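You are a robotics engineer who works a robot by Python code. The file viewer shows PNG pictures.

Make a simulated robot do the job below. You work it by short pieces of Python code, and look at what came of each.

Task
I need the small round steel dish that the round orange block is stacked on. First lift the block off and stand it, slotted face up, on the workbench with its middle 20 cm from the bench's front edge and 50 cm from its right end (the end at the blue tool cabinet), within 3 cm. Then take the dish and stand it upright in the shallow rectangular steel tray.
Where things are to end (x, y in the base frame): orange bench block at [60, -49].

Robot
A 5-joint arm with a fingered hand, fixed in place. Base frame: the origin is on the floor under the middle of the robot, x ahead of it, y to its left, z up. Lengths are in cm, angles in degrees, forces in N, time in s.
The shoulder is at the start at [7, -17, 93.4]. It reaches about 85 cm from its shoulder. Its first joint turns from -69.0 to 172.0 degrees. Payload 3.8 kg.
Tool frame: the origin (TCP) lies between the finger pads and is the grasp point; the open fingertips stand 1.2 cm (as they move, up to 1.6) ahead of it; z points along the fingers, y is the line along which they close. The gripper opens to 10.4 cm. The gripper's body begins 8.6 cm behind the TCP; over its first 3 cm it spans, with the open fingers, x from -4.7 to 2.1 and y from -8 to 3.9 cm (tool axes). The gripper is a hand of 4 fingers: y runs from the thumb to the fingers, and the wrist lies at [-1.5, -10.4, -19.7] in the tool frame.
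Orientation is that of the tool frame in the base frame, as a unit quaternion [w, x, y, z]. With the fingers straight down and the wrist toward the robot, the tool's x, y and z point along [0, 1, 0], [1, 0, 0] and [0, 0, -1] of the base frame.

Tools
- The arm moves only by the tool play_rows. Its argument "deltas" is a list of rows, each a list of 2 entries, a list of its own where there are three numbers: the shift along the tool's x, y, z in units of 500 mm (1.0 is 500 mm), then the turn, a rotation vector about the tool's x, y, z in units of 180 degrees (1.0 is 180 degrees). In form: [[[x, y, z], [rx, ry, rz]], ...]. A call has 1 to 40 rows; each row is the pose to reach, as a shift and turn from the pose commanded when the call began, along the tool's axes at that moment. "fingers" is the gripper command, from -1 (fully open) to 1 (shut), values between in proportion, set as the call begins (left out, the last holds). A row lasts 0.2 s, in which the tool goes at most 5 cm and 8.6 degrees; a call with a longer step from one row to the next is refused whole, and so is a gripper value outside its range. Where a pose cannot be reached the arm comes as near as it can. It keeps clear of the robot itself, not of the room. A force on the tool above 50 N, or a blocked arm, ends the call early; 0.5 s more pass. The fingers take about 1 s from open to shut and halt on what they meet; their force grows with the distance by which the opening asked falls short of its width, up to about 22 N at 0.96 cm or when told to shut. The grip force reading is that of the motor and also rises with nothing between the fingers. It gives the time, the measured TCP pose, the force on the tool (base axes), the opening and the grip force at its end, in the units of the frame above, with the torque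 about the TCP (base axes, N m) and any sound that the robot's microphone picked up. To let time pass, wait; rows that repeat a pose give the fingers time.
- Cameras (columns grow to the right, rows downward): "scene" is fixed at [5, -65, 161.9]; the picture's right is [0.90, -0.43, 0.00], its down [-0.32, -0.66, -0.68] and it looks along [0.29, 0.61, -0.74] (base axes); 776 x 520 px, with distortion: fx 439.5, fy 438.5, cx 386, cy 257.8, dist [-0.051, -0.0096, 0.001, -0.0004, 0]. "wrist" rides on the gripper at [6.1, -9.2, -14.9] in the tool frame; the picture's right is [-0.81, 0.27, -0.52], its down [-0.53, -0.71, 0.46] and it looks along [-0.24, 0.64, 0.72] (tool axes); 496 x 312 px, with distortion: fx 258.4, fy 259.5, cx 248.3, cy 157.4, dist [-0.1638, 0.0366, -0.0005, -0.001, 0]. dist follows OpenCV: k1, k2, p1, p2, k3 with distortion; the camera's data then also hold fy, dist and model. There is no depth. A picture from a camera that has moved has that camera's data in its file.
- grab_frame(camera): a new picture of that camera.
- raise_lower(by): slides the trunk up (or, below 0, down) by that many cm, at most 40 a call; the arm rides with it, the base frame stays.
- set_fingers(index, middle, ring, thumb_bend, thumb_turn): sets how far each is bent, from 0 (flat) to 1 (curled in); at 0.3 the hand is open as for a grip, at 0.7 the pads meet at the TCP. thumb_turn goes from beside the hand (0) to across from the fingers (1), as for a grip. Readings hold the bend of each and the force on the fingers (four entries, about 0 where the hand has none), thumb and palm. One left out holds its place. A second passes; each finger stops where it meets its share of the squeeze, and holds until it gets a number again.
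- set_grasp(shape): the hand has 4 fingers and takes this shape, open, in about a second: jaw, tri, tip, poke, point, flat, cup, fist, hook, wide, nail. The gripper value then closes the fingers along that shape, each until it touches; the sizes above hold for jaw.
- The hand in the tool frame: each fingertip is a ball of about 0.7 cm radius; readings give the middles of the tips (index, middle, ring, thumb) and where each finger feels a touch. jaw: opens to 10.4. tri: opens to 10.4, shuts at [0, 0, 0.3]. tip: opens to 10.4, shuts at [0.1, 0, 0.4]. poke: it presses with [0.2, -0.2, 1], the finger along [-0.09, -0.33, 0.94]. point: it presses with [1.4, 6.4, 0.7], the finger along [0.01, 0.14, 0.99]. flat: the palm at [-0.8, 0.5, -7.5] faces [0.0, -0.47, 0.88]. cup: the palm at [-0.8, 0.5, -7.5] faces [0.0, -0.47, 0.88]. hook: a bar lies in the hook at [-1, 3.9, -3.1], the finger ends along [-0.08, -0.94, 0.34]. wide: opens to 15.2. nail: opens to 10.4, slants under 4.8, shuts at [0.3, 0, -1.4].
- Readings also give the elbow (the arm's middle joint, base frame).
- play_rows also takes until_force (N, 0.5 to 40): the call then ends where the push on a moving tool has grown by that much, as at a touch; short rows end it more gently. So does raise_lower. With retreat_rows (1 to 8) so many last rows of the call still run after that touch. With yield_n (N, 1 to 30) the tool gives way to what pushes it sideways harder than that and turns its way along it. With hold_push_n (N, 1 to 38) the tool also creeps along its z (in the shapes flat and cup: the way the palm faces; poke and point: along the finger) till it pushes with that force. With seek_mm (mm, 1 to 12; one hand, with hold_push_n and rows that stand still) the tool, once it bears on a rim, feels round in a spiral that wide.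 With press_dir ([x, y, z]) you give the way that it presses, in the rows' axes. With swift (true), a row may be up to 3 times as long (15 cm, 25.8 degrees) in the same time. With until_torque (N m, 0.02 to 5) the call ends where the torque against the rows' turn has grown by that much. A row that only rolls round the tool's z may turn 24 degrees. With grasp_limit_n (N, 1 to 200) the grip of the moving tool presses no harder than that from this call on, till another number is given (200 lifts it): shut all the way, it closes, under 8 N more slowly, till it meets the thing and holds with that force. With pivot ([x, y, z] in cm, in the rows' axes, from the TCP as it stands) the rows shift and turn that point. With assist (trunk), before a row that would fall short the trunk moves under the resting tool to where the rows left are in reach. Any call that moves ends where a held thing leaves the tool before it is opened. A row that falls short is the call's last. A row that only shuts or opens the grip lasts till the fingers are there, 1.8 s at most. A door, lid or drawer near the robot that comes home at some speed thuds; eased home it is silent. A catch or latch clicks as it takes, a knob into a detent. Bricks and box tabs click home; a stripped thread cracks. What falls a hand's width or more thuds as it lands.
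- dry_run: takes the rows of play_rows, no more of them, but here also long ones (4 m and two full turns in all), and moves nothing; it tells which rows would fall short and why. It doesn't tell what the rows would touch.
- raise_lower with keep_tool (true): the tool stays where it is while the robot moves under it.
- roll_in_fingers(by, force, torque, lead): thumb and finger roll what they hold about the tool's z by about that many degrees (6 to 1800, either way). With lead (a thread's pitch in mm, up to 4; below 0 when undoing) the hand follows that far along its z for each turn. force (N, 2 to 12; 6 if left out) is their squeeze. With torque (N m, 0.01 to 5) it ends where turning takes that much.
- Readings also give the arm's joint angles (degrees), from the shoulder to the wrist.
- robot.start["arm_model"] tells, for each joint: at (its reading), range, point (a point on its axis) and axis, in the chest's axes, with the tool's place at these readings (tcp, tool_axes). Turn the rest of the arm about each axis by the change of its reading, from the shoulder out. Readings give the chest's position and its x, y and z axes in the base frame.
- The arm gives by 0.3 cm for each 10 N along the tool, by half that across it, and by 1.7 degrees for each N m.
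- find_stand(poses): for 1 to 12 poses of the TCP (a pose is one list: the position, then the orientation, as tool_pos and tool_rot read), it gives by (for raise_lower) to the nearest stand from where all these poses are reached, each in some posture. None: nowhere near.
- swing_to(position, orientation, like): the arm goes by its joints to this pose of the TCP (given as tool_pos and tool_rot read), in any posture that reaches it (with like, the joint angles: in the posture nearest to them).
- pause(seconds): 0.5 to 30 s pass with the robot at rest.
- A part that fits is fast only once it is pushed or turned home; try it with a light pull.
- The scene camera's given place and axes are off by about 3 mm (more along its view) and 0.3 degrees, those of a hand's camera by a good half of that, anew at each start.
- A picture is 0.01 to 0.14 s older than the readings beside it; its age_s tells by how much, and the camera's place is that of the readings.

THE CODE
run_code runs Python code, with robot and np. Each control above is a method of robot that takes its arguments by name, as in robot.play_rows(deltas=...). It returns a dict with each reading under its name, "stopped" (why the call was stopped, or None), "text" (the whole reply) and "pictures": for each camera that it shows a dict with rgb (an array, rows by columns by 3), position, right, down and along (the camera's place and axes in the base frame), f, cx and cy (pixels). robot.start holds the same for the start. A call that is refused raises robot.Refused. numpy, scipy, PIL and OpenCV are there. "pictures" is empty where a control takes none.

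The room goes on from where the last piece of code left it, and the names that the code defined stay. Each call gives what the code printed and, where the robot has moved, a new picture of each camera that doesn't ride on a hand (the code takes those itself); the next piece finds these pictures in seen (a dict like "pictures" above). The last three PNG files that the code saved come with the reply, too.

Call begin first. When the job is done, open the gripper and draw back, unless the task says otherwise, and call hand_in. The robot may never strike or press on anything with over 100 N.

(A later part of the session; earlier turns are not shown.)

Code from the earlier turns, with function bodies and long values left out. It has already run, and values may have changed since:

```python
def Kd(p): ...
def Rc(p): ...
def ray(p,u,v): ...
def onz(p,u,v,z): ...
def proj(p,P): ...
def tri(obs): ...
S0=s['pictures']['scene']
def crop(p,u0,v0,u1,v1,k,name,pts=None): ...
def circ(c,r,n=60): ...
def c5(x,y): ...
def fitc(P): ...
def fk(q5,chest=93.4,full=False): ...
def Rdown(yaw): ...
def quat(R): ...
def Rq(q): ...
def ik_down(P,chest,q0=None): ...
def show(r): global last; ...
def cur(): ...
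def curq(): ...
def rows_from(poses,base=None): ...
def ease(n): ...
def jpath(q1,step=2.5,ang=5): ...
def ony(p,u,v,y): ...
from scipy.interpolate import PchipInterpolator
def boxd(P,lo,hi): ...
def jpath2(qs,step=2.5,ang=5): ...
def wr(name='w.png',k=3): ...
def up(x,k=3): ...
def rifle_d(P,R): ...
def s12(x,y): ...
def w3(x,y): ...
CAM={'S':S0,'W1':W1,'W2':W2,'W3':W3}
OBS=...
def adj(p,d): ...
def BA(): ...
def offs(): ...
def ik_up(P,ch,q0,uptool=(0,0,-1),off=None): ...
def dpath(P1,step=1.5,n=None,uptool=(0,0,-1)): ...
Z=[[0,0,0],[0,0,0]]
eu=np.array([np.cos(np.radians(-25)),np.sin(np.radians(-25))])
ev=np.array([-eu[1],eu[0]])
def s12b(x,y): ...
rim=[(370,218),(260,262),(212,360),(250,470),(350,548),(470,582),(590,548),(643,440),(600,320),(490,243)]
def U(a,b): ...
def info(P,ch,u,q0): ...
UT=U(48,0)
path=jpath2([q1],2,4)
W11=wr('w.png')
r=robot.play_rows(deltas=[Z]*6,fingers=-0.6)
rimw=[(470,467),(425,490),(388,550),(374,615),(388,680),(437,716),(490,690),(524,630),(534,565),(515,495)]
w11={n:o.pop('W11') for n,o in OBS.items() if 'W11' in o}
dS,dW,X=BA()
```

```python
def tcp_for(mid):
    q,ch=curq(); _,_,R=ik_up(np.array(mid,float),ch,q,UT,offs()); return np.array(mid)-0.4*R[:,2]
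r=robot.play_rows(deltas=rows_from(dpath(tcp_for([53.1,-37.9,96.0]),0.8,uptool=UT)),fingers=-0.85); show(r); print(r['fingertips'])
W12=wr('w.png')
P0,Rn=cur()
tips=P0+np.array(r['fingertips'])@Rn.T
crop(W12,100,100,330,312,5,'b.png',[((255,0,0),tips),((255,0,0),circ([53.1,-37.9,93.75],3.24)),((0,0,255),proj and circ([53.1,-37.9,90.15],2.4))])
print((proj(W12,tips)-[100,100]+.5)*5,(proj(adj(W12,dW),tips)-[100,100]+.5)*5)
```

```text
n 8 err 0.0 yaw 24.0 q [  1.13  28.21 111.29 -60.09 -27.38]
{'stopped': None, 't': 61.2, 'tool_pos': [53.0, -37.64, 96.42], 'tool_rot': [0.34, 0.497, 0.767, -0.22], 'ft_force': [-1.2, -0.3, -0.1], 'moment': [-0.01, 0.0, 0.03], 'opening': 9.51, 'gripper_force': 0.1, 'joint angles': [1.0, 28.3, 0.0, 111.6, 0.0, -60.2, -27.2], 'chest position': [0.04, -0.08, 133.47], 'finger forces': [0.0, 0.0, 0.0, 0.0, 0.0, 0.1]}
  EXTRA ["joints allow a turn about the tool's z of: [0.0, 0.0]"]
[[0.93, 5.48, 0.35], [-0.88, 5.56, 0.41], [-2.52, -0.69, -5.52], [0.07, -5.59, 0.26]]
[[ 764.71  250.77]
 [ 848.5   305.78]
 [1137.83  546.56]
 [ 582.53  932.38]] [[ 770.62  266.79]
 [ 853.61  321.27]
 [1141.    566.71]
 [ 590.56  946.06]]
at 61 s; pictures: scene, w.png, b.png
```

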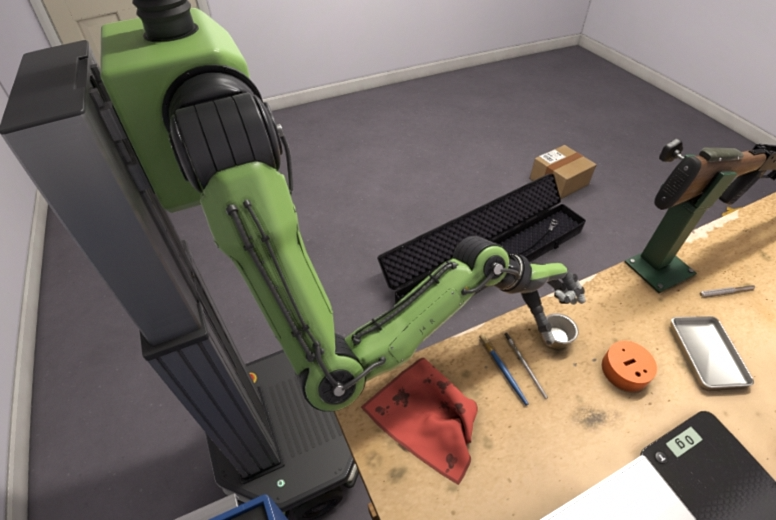

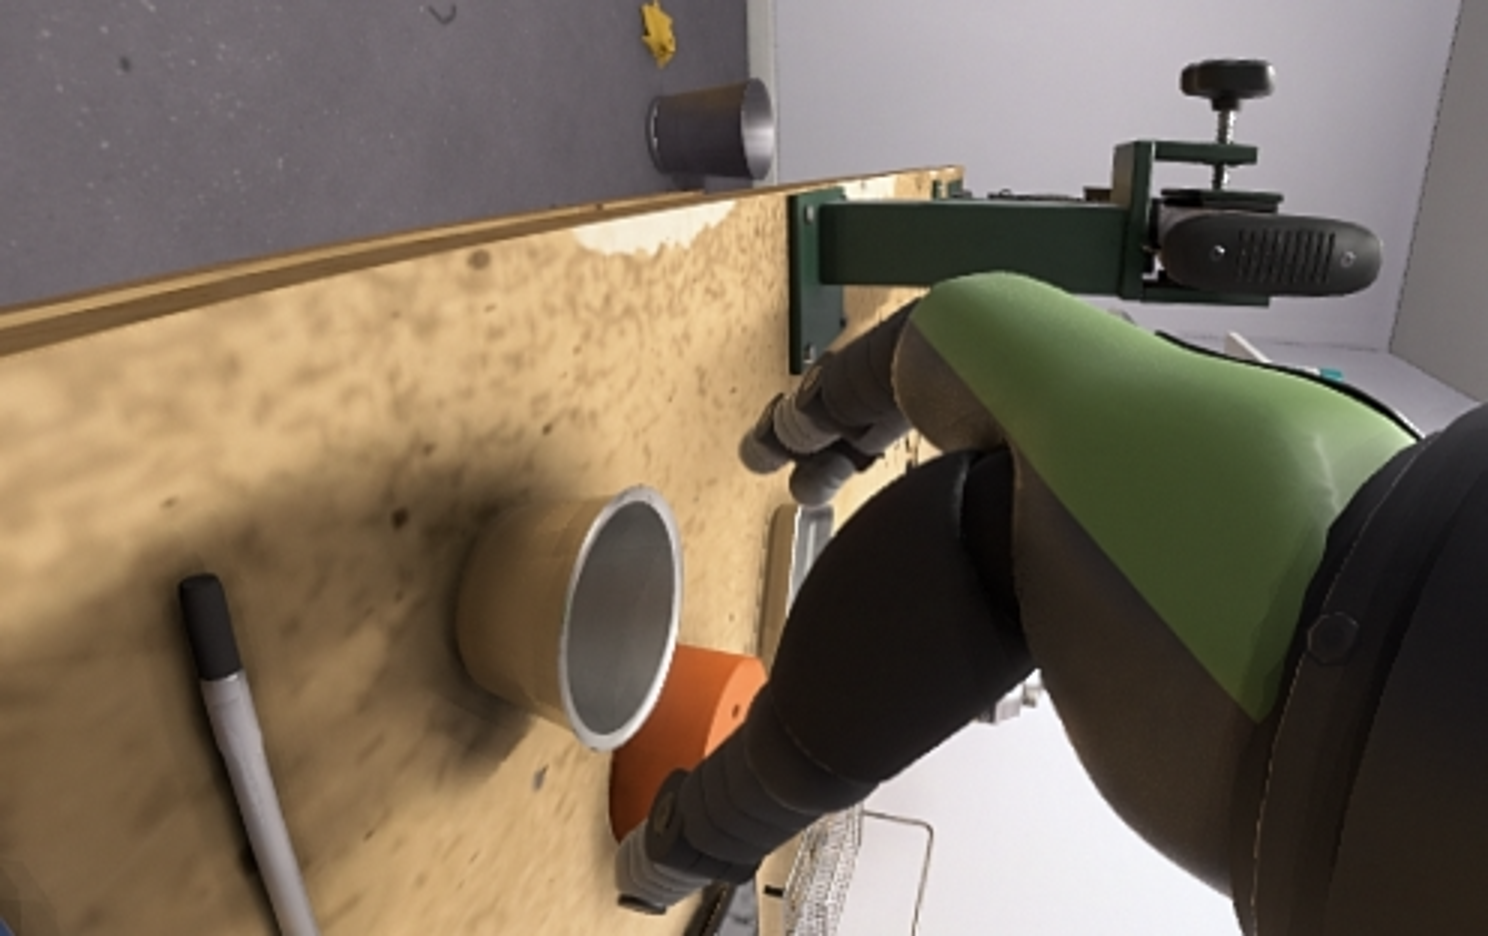

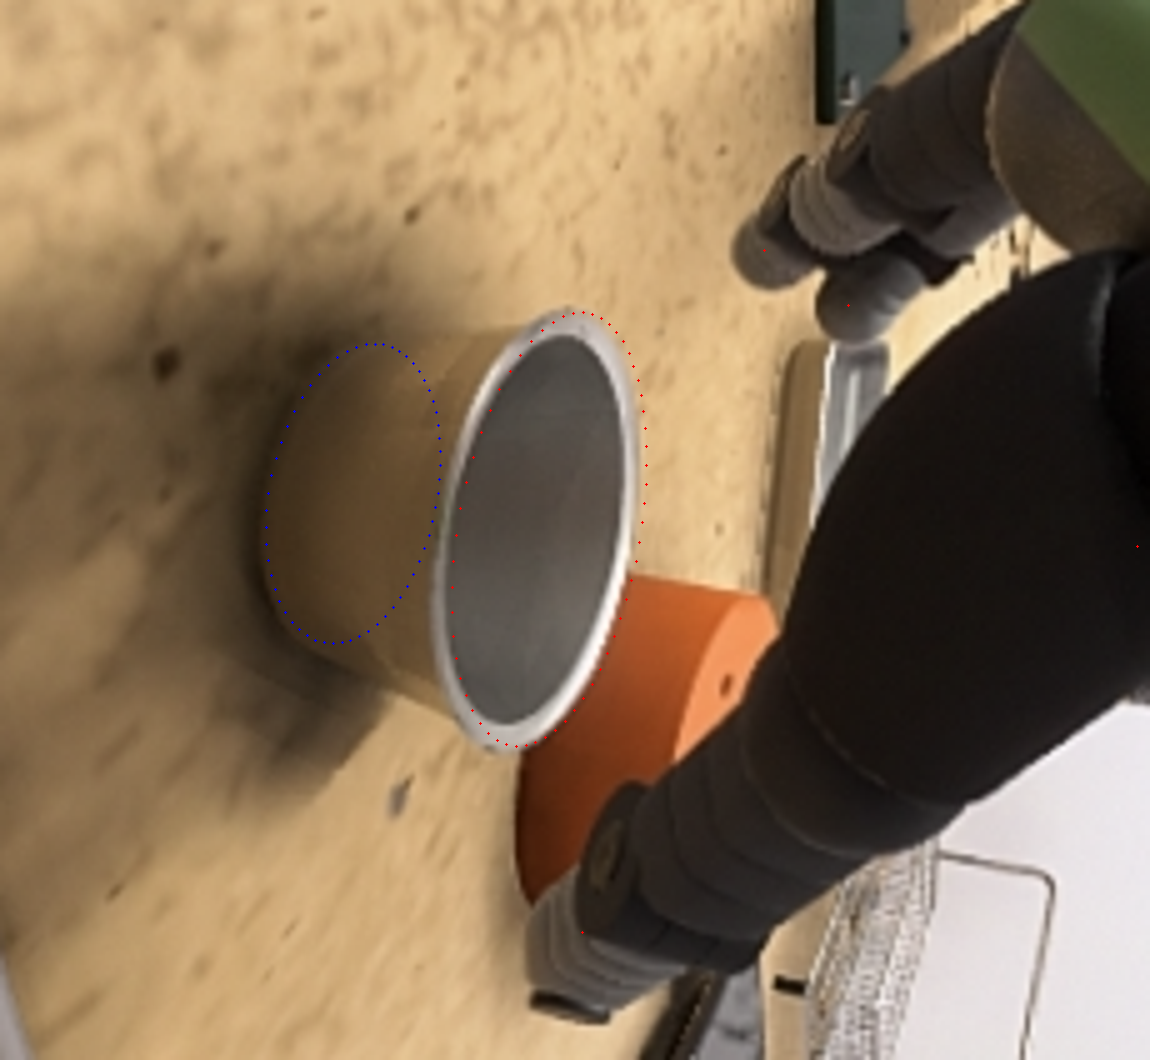

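```python
def w5(x,y): return 100+up(x,5),100+up(y,5)
rim12=[(568,306),(515,335),(465,420),(437,530),(433,620),(455,715),(503,751),(560,720),(610,630),(636,520),(638,420),(615,335)]
for z in (93.4,93.55,93.7):
    print(z,fitc(np.array([onz(W12,*w5(*a),z) for a in rim12]))[:2])
DC=np.array([53.0,-37.8])
r=robot.play_rows(deltas=rows_from(dpath(tcp_for([*DC,92.1]),0.5,uptool=UT)),until_force=3); show(r)
P0,Rn=cur(); print(P0+np.array(r['fingertips'])@Rn.T)
W13=wr('w.png')
```

```text
93.4 (array([ 53.38, -38.12]), np.float64(3.449427123515373))
93.55 (array([ 53.12, -37.93]), np.float64(3.3883392759902695))
93.7 (array([ 52.85, -37.74]), np.float64(3.32725142846701))
n 11 err 0.0 yaw 27.0 q [ -1.63  26.82 106.11 -51.01 -29.31]
{'stopped': None, 't': 63.7, 'tool_pos': [52.86, -37.56, 92.34], 'tool_rot': [0.345, 0.478, 0.779, -0.216], 'ft_force': [0.6, 0.4, -0.2], 'moment': [0.0, 0.01, 0.0], 'opening': 9.51, 'gripper_force': 0.0, 'joint angles': [-1.4, 26.8, 0.0, 105.9, 0.0, -51.2, -29.5], 'chest position': [0.07, -0.07, 133.47], 'finger forces': [0.1, 0.0, 0.0, 0.0, 0.0, 0.1]}
  EXTRA ["joints allow a turn about the tool's z of: [0.0, 0.0]"]
[[ 57.58 -34.77  91.38]
 [ 58.23 -35.85  92.68]
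 [ 51.19 -35.7   97.91]
 [ 47.93 -40.21  92.15]]
at 64 s; pictures: scene, w.png
```

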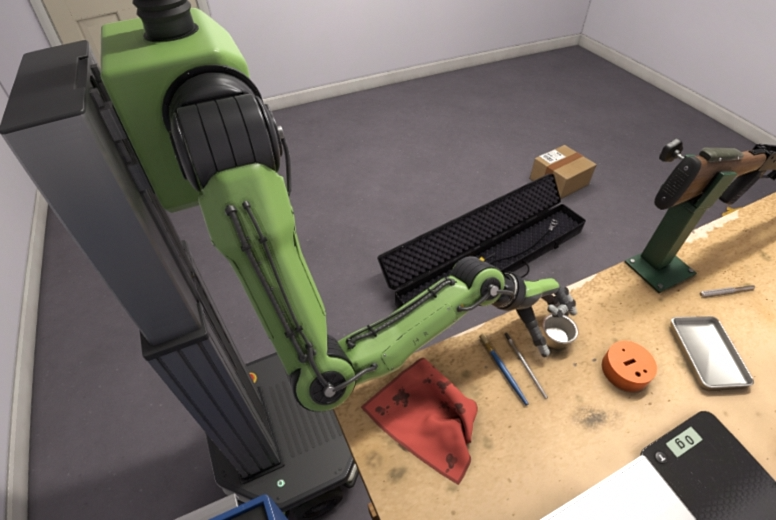

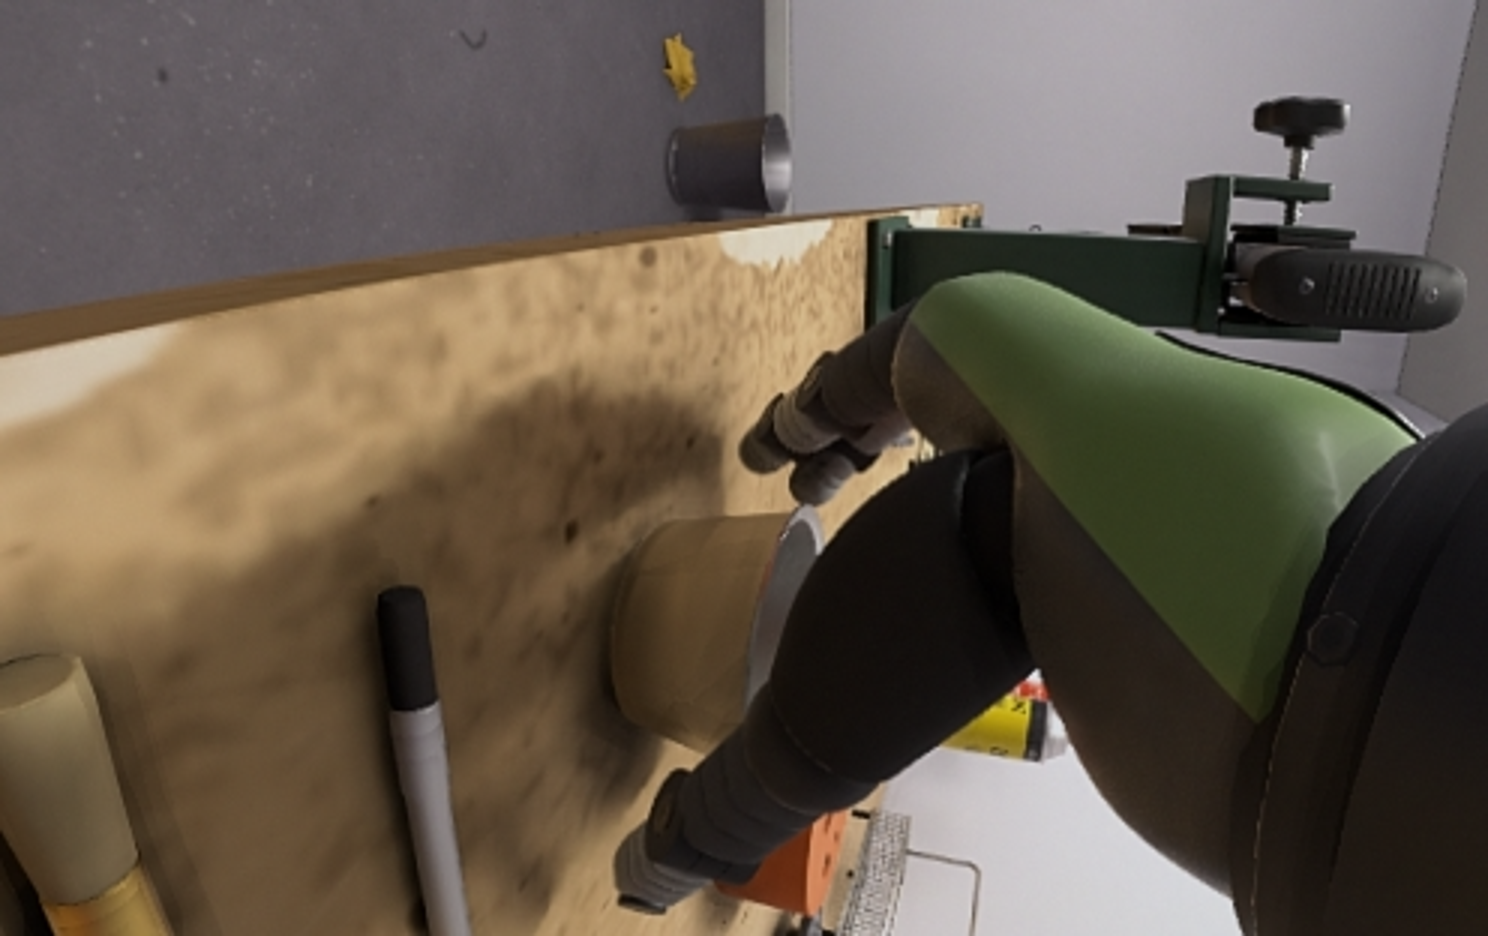

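```python
r=robot.play_rows(deltas=[Z]*8,fingers=1,grasp_limit_n=5); show(r)
P0,Rn=cur(); print(r['fingertips']); print(P0+np.array(r['fingertips'])@Rn.T)
W14=wr('w.png')
```

```text
{'stopped': None, 't': 66.7, 'tool_pos': [52.84, -37.56, 92.32], 'tool_rot': [0.345, 0.478, 0.779, -0.216], 'ft_force': [0.2, 0.4, 0.7], 'moment': [0.0, 0.04, -0.01], 'opening': 5.29, 'gripper_force': 5.0, 'joint angles': [-1.4, 26.8, 0.0, 105.8, 0.0, -51.2, -29.5], 'chest position': [0.07, -0.07, 133.47], 'finger forces': [2.7, 2.2, 0.0, 0.0, 4.6, 0.0]}
  EXTRA ['mean force: [-0.03, -0.02, -0.08]', 'touch: [[0.68, 2.62, 0.41], [-0.89, 3.03, 0.2], -, [-0.24, -3.03, 0.31]]', "joints allow a turn about the tool's z of: [0.0, 0.0]"]
[[0.93, 3.05, 0.38], [-0.93, 3.5, 0.42], [-2.46, -0.67, -6.15], [0.04, -3.59, 0.3]]
[[ 55.4  -35.89  91.35]
 [ 56.39 -36.82  92.71]
 [ 50.96 -35.23  98.27]
 [ 49.72 -39.35  92.11]]
at 67 s; pictures: scene, w.png
```

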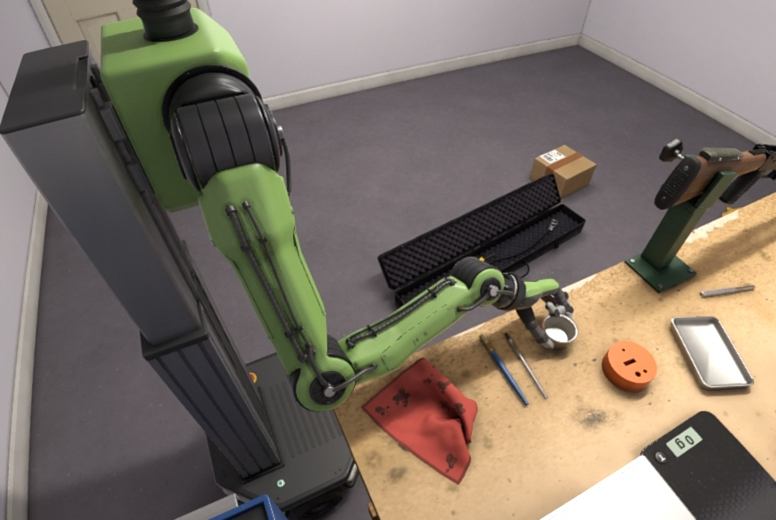

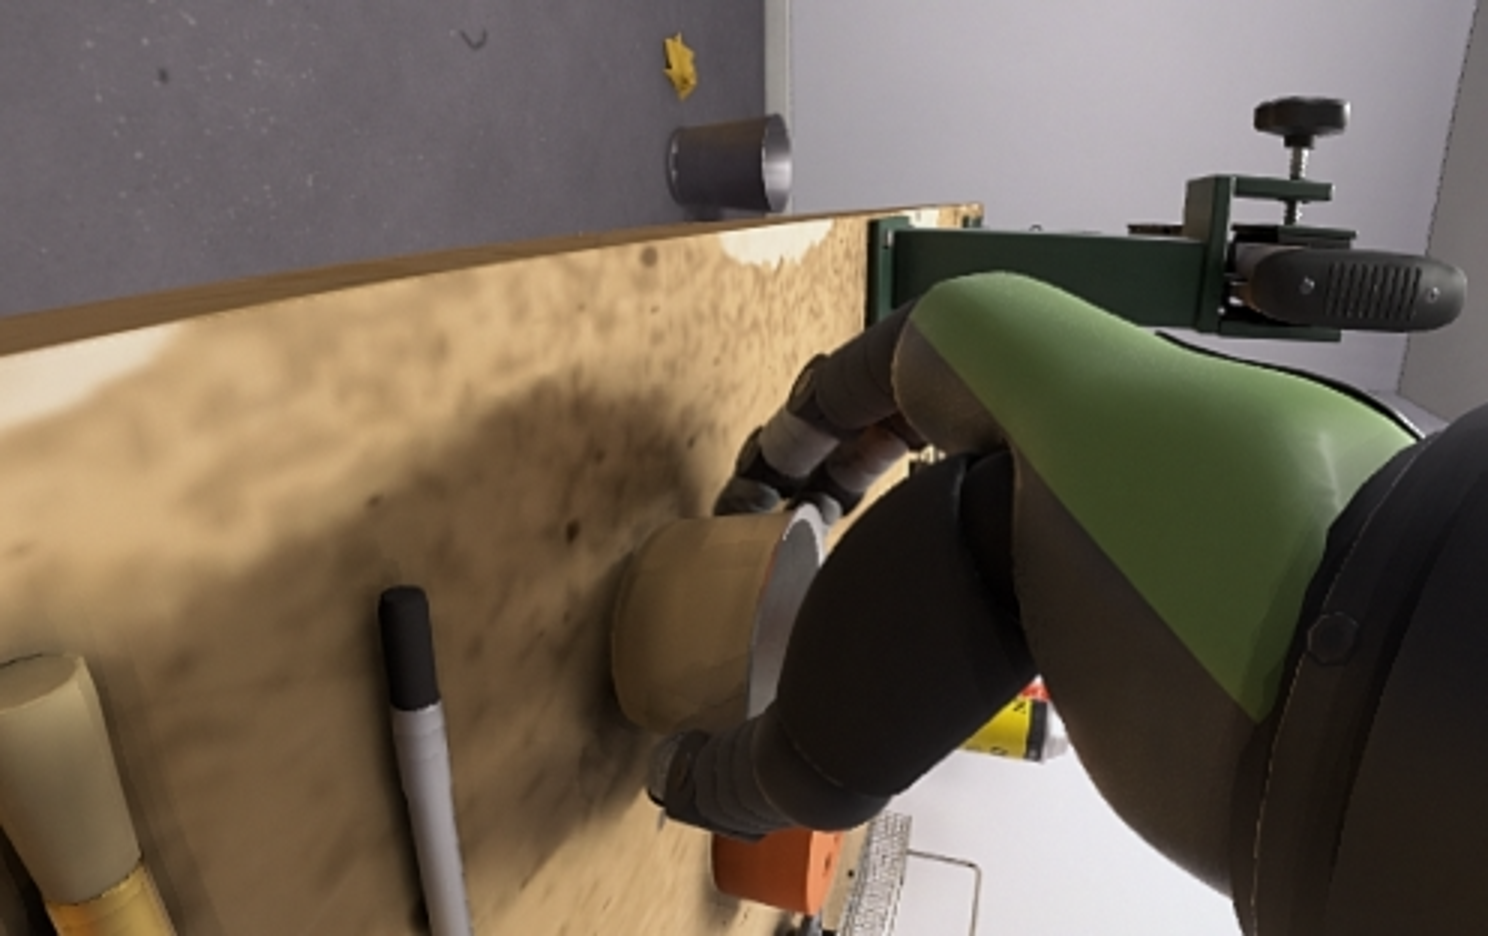

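```python
PG,RG_=cur()
dish_tool=RG_.T@(np.array([52.9,-37.78,90.15])-PG); print('dish base centre in tool',dish_tool)
r=robot.play_rows(deltas=rows_from(dpath(PG+[0,0,2.5],0.4,uptool=UT))); show(r)
r=robot.pause(seconds=1); show(r)
W15=wr('w.png')
```

```text
dish base centre in tool [ 1.46 -0.03  1.62]
n 8 err 0.0 yaw 25.3 q [ -0.36  27.93 109.55 -56.24 -27.85]
{'stopped': None, 't': 68.6, 'tool_pos': [52.75, -37.61, 94.67], 'tool_rot': [0.348, 0.489, 0.771, -0.214], 'ft_force': [-0.2, -0.1, -0.8], 'moment': [0.02, -0.02, 0.02], 'opening': 5.36, 'gripper_force': 5.2, 'joint angles': [-0.8, 28.1, 0.0, 109.6, 0.0, -55.5, -27.7], 'chest position': [0.07, -0.07, 133.47], 'finger forces': [2.6, 2.1, 0.0, 0.1, 4.6, 0.0]}
  EXTRA ['touch: [[0.75, 2.64, 0.4], [-0.95, 3.02, 0.23], -, [-0.19, -3.05, 0.35]]', "joints allow a turn about the tool's z of: [0.0, 0.0]"]
{'stopped': None, 't': 69.6, 'tool_pos': [52.75, -37.62, 94.67], 'tool_rot': [0.348, 0.488, 0.771, -0.215], 'ft_force': [1.0, 0.1, 0.1], 'moment': [0.03, 0.0, 0.0], 'opening': 5.36, 'gripper_force': 5.2, 'joint angles': [-0.8, 28.1, 0.0, 109.6, 0.0, -55.5, -27.7], 'chest position': [0.07, -0.07, 133.47], 'finger forces': [2.6, 2.1, 0.1, 0.0, 4.6, 0.1]}
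  EXTRA ['mean force: [-0.16, -0.34, -0.52]', 'touch: [[0.64, 2.59, 0.35], [-0.87, 2.97, 0.21], -, [-0.14, -3.03, 0.29]]']
at 70 s; pictures: scene, w.png
```

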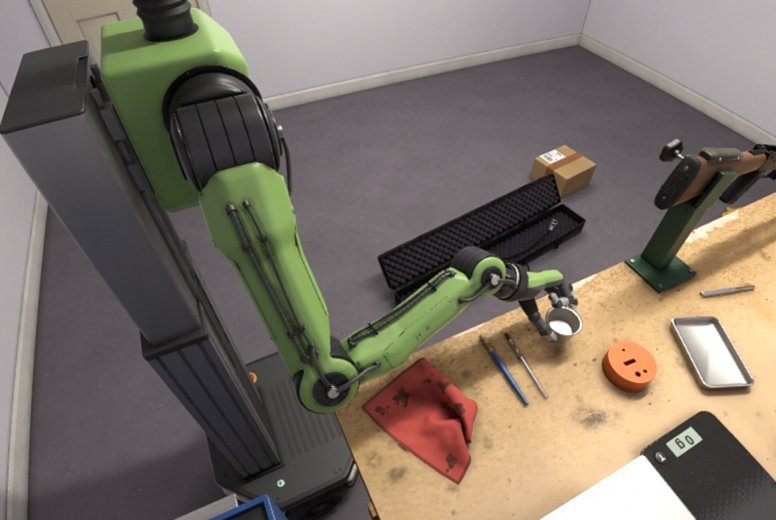

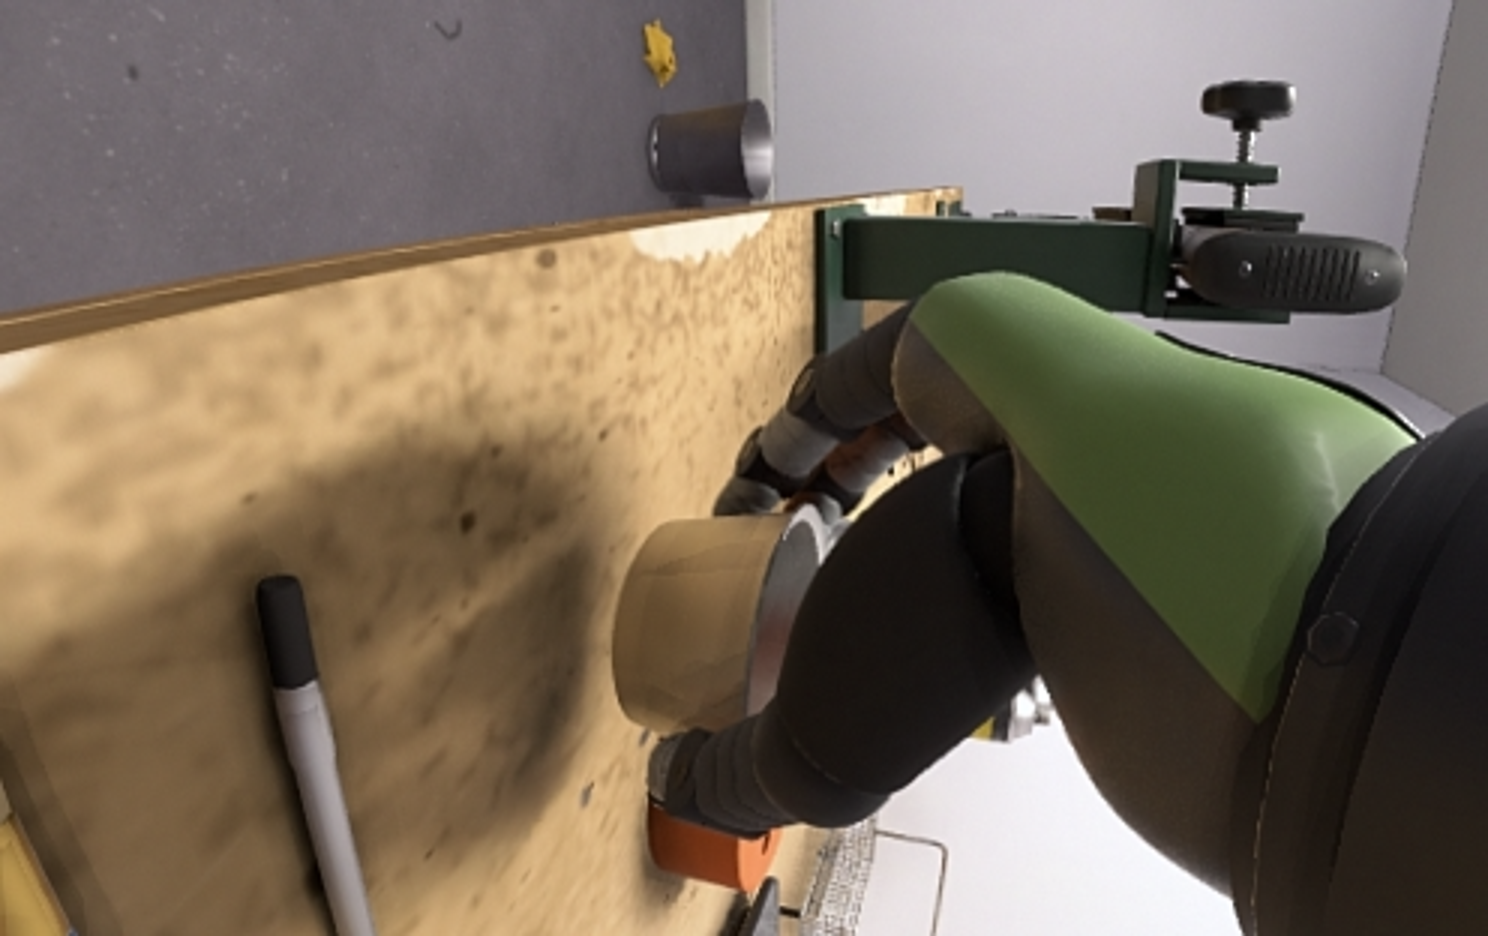

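```python
def upath(wps,step=1.5,uptool=None,ch=None,start=None):
    uptool=UT if uptool is None else uptool
    P0,Rn=cur(); q,c0=curq(); off=offs(); ch=c0 if ch is None else ch
    W=np.array([P0 if start is None else start]+list(wps),float); L=np.r_[0,np.cumsum(np.linalg.norm(np.diff(W,axis=0),axis=1))]
    f=PchipInterpolator(L,W); n=int(max(2,np.ceil(1.25*L[-1]/step))); out=[]
    for i,t in enumerate(ease(n)):
        P=f(t*L[-1]); q,e,R=ik_up(P,ch,q,uptool,off); out.append((P,R))
        if i%4==0 or i==n-1: print(P,'e',round(e,2),'q',q,'rifle',round(rifle_d(P,R),1),'elbow',fk(q,ch,True)[2][2])
    return out
path=upath([[53,-38.5,101],[58,-47,111],[66,-52,122]],1.6)
print(len(path),robot.dry_run(deltas=rows_from(path))['text'])
_=upath([[77.2,-53.5,100],[77.2,-53.5,92.5]],1.6,ch=111.5,start=[66,-52,100])
```

```text
[ 52.75 -37.63  95.41] e 0.0 q [  0.09  28.14 110.56 -58.14 -27.56] rifle 17.2 elbow [ 10.11 -32.97 103.55]
[ 52.89 -38.14  99.38] e 0.0 q [  3.56  29.72 114.82 -67.04 -25.66] rifle 15.8 elbow [ 11.89 -33.78 104.24]
[ 53.61 -39.93 103.72] e 0.0 q [  9.8   31.68 115.92 -76.23 -23.74] rifle 14.9 elbow [ 14.94 -34.78 105.52]
[ 55.94 -44.21 107.86] e 0.0 q [ 19.63  33.97 109.18 -81.57 -23.  ] rifle 13.3 elbow [ 19.35 -35.93 107.96]
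[ 58.74 -47.72 112.22] e 0.0 q [ 30.27  34.55 100.47 -83.75 -26.12] rifle 10.6 elbow [ 23.76 -36.21 110.82]
[ 61.69 -49.96 116.53] e 0.0 q [ 40.51  33.79  91.59 -83.66 -31.53] rifle 9.0 elbow [ 27.68 -35.84 113.95]
[ 64.45 -51.42 120.11] e 0.0 q [ 49.4   32.56  82.78 -81.87 -37.08] rifle 8.4 elbow [ 30.76 -35.22 117.11]
[ 66. -52. 122.] e 0.0 q [ 54.27  31.73  77.57 -80.41 -40.26] rifle 8.7 elbow [ 32.27 -34.81 119.03]
28 every row is in reach
fingertips at the last pose, as now bent (base frame): [[69.1, -51.3, 121.2], [69.6, -52.5, 122.5], [65.2, -48.9, 128.3], [62.5, -52.5, 121.9]]
[ 67.17 -52.16 100.  ] e 0.0 q [ 55.99  30.98  74.06 -78.07 -41.64] rifle 8.6 elbow [ 32.89 -34.43  97.69]
[ 73.75 -53.04 100.  ] e 0.0 q [ 68.57  27.23  48.85 -62.57 -50.15] rifle 5.6 elbow [ 36.29 -32.48 103.24]
[ 77.2  -53.5   99.96] e 0.0 q [ 81.64  25.64  22.57 -47.54 -57.29] rifle 4.9 elbow [ 37.81 -31.64 110.  ]
[ 77.2  -53.5   94.92] e 0.0 q [ 76.61  25.44  22.42 -42.91 -54.8 ] rifle 5.0 elbow [ 37.61 -31.54 107.3 ]
[ 77.2 -53.5  92.5] e 0.0 q [ 75.52  25.28  19.74 -39.24 -54.3 ] rifle 5.0 elbow [ 37.57 -31.45 106.71]
at 70 s; pictures: scene
```

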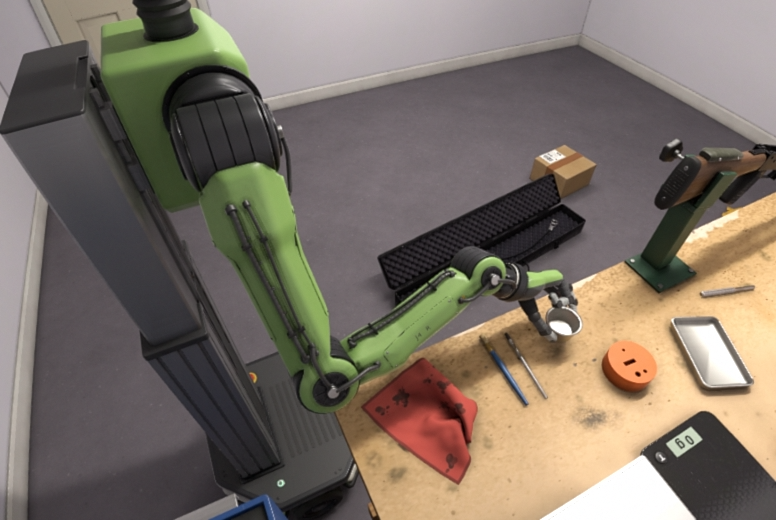

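```python
path=upath([[53,-38.5,101],[59,-48,111],[72,-54.5,124]],1.6)
print(len(path),robot.dry_run(deltas=rows_from(path))['text'])
assert min(rifle_d(*x) for x in path)>6
r=robot.play_rows(deltas=rows_from(path)); show(r); print(r['elbow'])
W16=wr('w.png')
```

```text
[ 52.75 -37.64  95.43] e 0.0 q [  0.1   28.15 110.58 -58.18 -27.55] rifle 17.2 elbow [ 10.12 -32.97 103.55]
[ 52.89 -38.13  99.36] e 0.0 q [  3.54  29.71 114.82 -67.   -25.67] rifle 15.9 elbow [ 11.88 -33.78 104.23]
[ 53.59 -39.84 103.5 ] e 0.0 q [  9.5   31.59 115.87 -75.78 -23.81] rifle 15.0 elbow [ 14.8  -34.74 105.45]
[ 56.05 -44.22 107.39] e 0.0 q [ 19.22  33.85 108.68 -80.56 -23.03] rifle 13.2 elbow [ 19.18 -35.87 107.83]
[ 59.31 -48.28 111.42] e 0.0 q [ 30.25  34.44  98.21 -81.41 -26.22] rifle 10.3 elbow [ 23.77 -36.16 110.79]
[ 62.85 -50.87 115.58] e 0.0 q [ 41.3   33.46  87.37 -79.95 -32.21] rifle 8.8 elbow [ 28.02 -35.67 114.16]
[ 66.63 -52.83 119.34] e 0.0 q [ 52.36  31.83  74.62 -75.89 -39.16] rifle 8.7 elbow [ 31.75 -34.86 118.21]
[ 70.06 -54.03 122.38] e 0.0 q [ 62.54  30.1   61.29 -70.53 -45.68] rifle 9.9 elbow [ 34.53 -33.98 122.57]
[ 72.  -54.5 124. ] e 0.0 q [ 68.79  29.08  52.31 -66.59 -49.56] rifle 10.8 elbow [ 35.83 -33.45 125.51]
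32 every row is in reach
fingertips at the last pose, as now bent (base frame): [[75.1, -53.6, 123.2], [75.7, -54.7, 124.5], [70.9, -51.5, 130.2], [68.6, -55.3, 123.9]]
{'stopped': None, 't': 77.2, 'tool_pos': [71.95, -54.55, 124.07], 'tool_rot': [0.314, 0.583, 0.703, -0.259], 'ft_force': [-0.2, -0.4, -0.3], 'moment': [0.02, 0.0, 0.01], 'opening': 5.35, 'gripper_force': 5.3, 'joint angles': [68.5, 29.1, 0.0, 52.7, 0.0, -66.5, -49.4], 'chest position': [0.09, -0.07, 133.47], 'finger forces': [2.6, 2.0, 0.1, 0.1, 4.5, 0.0]}
  EXTRA ['touch: [[0.76, 2.59, 0.35], [-0.83, 2.99, 0.2], -, [-0.21, -3.0, 0.35]]', "joints allow a turn about the tool's z of: [0.0, 0.0]"]
[35.46, -33.34, 125.03]
at 77 s; pictures: scene, w.png
```

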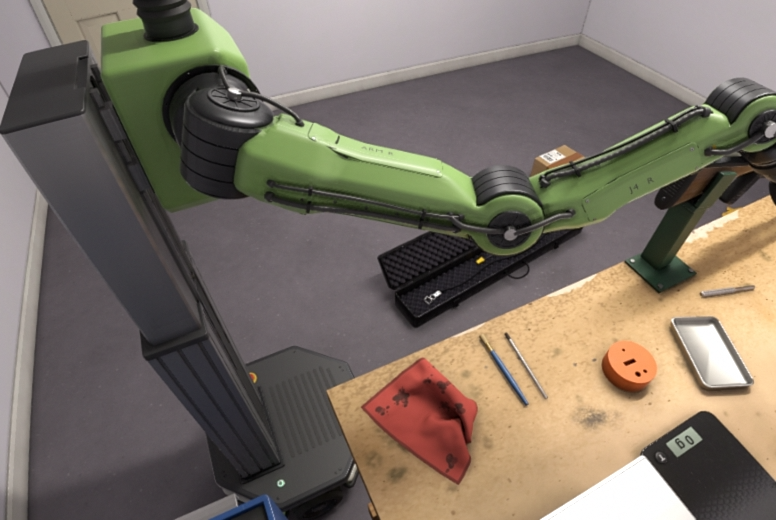

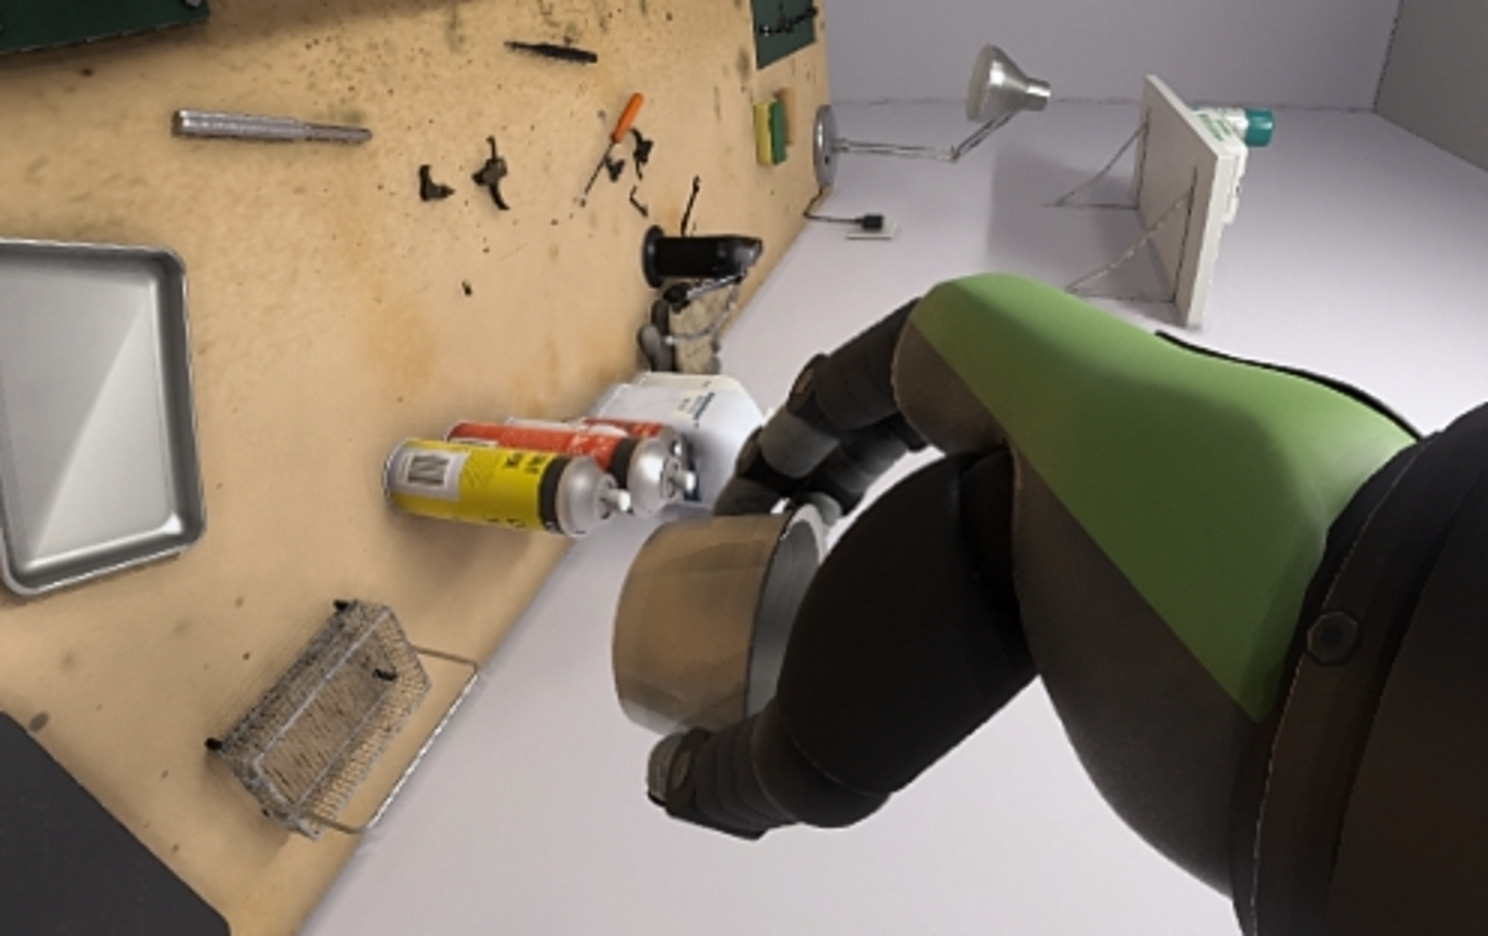

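```python
r=robot.raise_lower(by=-22); show(r); print(r['elbow'])
W17=wr('w.png')
def trayrim(z=92.15,u0=87.4,u1=97.4,v0=-8.6,v1=-23.5):
    t=np.linspace(0,1,15)[:,None]; C=[np.r_[u*eu+v*ev,z] for u,v in((u0,v0),(u1,v0),(u1,v1),(u0,v1))]
    return np.vstack([C[i]*(1-t)+C[(i+1)%4]*t for i in range(4)])
crop(W17,60,40,330,300,4,'b.png',[((255,0,0),trayrim())])
```

```text
{'stopped': None, 't': 80.2, 'tool_pos': [72.01, -54.36, 102.11], 'tool_rot': [0.312, 0.583, 0.704, -0.259], 'ft_force': [0.1, -0.3, 0.0], 'moment': [-0.01, 0.03, -0.03], 'opening': 5.35, 'gripper_force': 5.3, 'joint angles': [68.5, 29.1, 0.0, 52.5, 0.0, -66.5, -49.4], 'chest position': [-0.02, 0.07, 111.57], 'finger forces': [2.6, 2.0, 0.1, 0.1, 4.5, 0.0]}
  EXTRA ['touch: [[0.69, 2.6, 0.43], [-0.91, 2.97, 0.22], -, [-0.12, -3.05, 0.3]]']
[35.69, -33.34, 103.2]
at 80 s; pictures: scene, w.png, b.png
```

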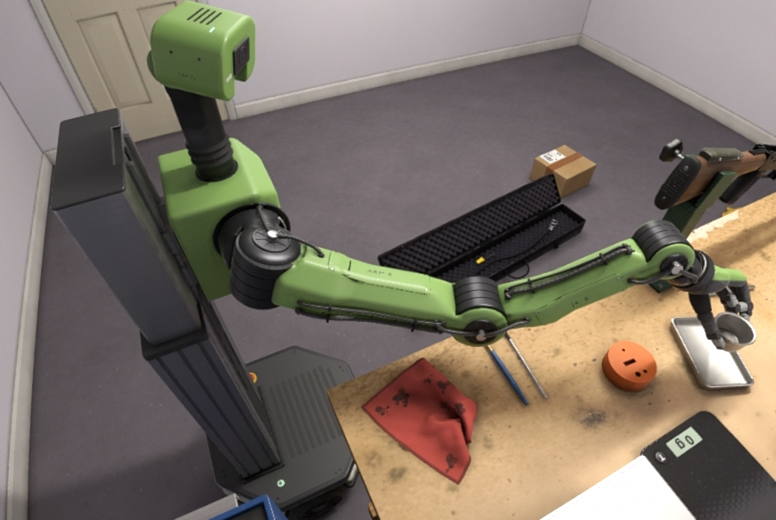

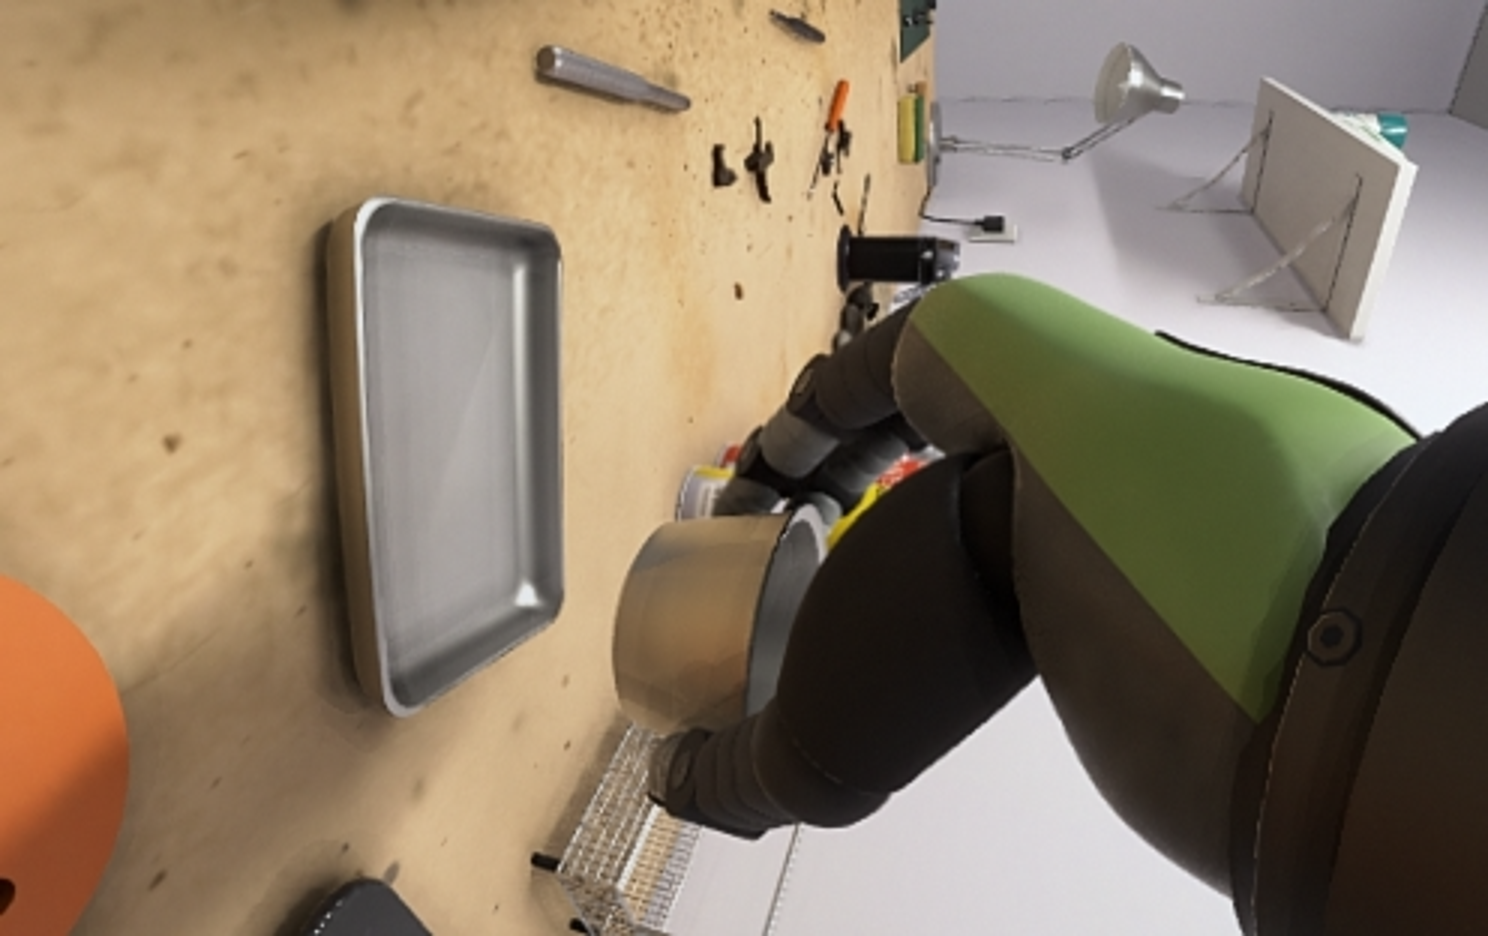

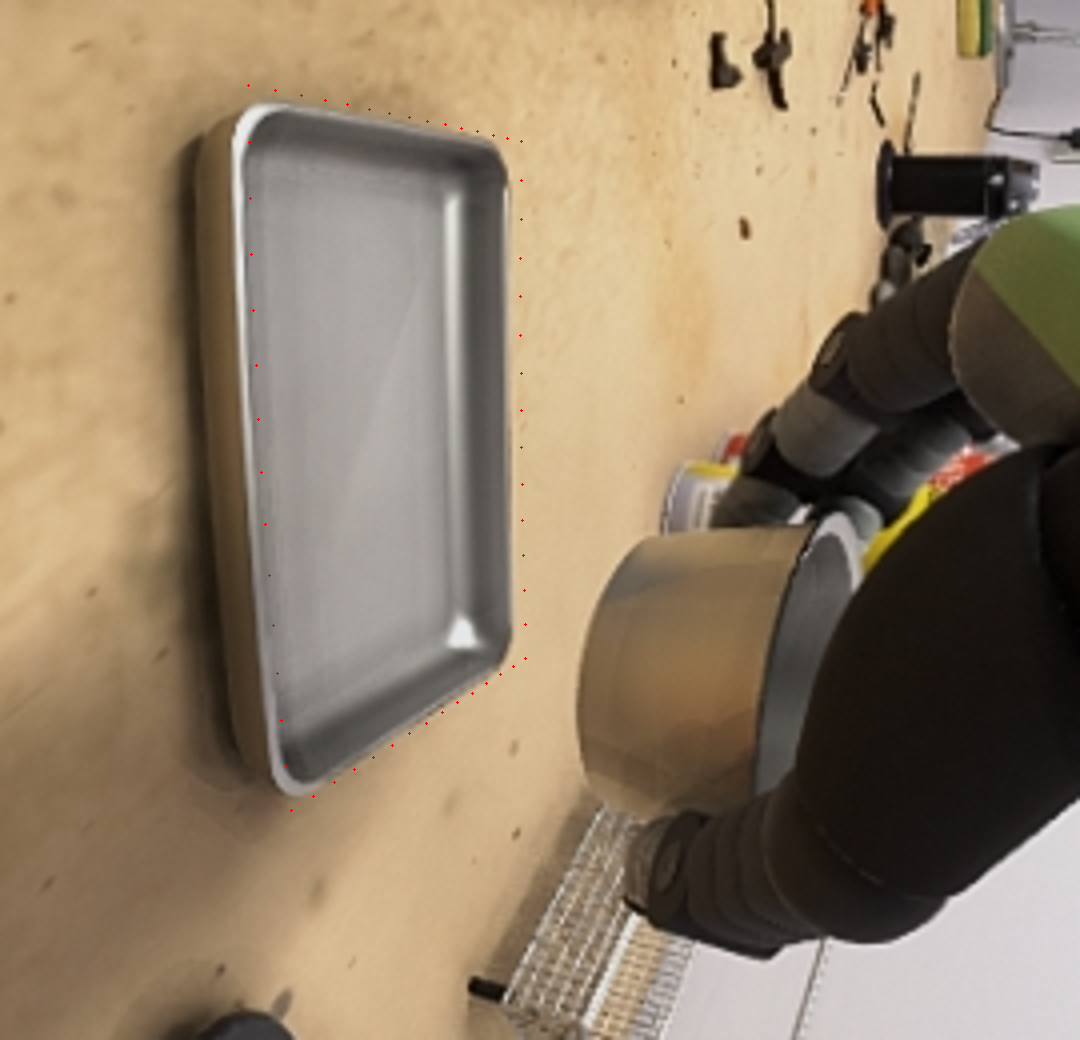

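```python
e17=dict(near=[(354,240),(382,670)],far=[(562,270),(564,600)],left=[(410,199),(530,221)],right=[(425,704),(545,628)])
for z in (91.6,91.8,92.0):
    print(z,{k:np.array([onz(W17,*w3(*a),z)[:2]@(eu if k in('near','far') else ev) for a in v]) for k,v in e17.items()})
UT2=RG_.T@np.array([0,0,1.]); print(UT,UT2)
def tcp_dish(base):
    q,ch=curq(); _,_,R=ik_up(np.array(base,float)+[0,0,2.2],ch,q,UT2,offs()); return np.array(base)-R@dish_tool
TD=92.65*eu-16.0*ev; print(TD)
path=upath([tcp_dish([*TD,94.5])],0.8,uptool=UT2)
print(robot.dry_run(deltas=rows_from(path))['text'])
r=robot.play_rows(deltas=rows_from(path)); show(r); print(r['elbow'])
P0,Rn=cur(); B=P0+Rn@dish_tool; print('dish base',B,B[:2]@eu,B[:2]@ev,'up',Rn@UT2)
W18=wr('w.png')
```

```text
91.6 {'near': array([87.5 , 87.57]), 'far': array([97.72, 97.58]), 'left': array([-8.67, -8.63]), 'right': array([-23.72, -23.75])}
91.8 {'near': array([87.31, 87.37]), 'far': array([97.39, 97.26]), 'left': array([-8.71, -8.67]), 'right': array([-23.57, -23.6 ])}
92.0 {'near': array([87.11, 87.18]), 'far': array([97.07, 96.93]), 'left': array([-8.75, -8.71]), 'right': array([-23.42, -23.45])}
[-0.74  0.   -0.67] [-0.74 -0.01 -0.67]
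[ 77.21 -53.66]
[ 72.28 -54.31 101.83] e 0.0 q [ 68.76  28.88  51.45 -65.75 -50.02] rifle 7.4 elbow [ 35.88 -33.35 103.57]
[ 74.06 -53.99  99.95] e 0.0 q [ 70.37  27.64  44.38 -59.82 -51.35] rifle 6.3 elbow [ 36.42 -32.7  104.27]
[ 76.14 -53.62  97.78] e 0.0 q [ 74.01  26.23  32.79 -51.18 -53.71] rifle 5.2 elbow [ 37.19 -31.96 106.04]
[ 77.19 -53.43  96.67] e 0.0 q [ 77.86  25.56  22.98 -44.68 -55.83] rifle 4.9 elbow [ 37.67 -31.6  108.04]
every row is in reach
fingertips at the last pose, as now bent (base frame): [[80.0, -52.4, 95.7], [80.7, -53.5, 97.0], [75.7, -50.8, 102.8], [73.7, -54.8, 96.4]]
{'stopped': None, 't': 83.2, 'tool_pos': [77.12, -53.46, 96.48], 'tool_rot': [0.323, 0.546, 0.733, -0.245], 'ft_force': [0.4, -0.2, -0.8], 'moment': [0.02, -0.04, -0.01], 'opening': 5.35, 'gripper_force': 4.8, 'joint angles': [78.0, 25.5, 0.0, 22.4, 0.0, -44.3, -55.6], 'chest position': [0.01, 0.05, 111.57], 'finger forces': [2.6, 2.0, 0.0, 0.0, 4.4, 0.1]}
  EXTRA ['touch: [[0.73, 2.65, 0.42], [-0.88, 3.01, 0.21], -, [-0.24, -2.96, 0.29]]', "joints allow a turn about the tool's z of: [0.0, 0.0]"]
[37.68, -31.9, 108.2]
dish base [ 77.14 -53.68  94.31] 92.59758440692629 -16.05118679022696 up [ 0. -0.  1.]
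at 83 s; pictures: scene, w.png
```

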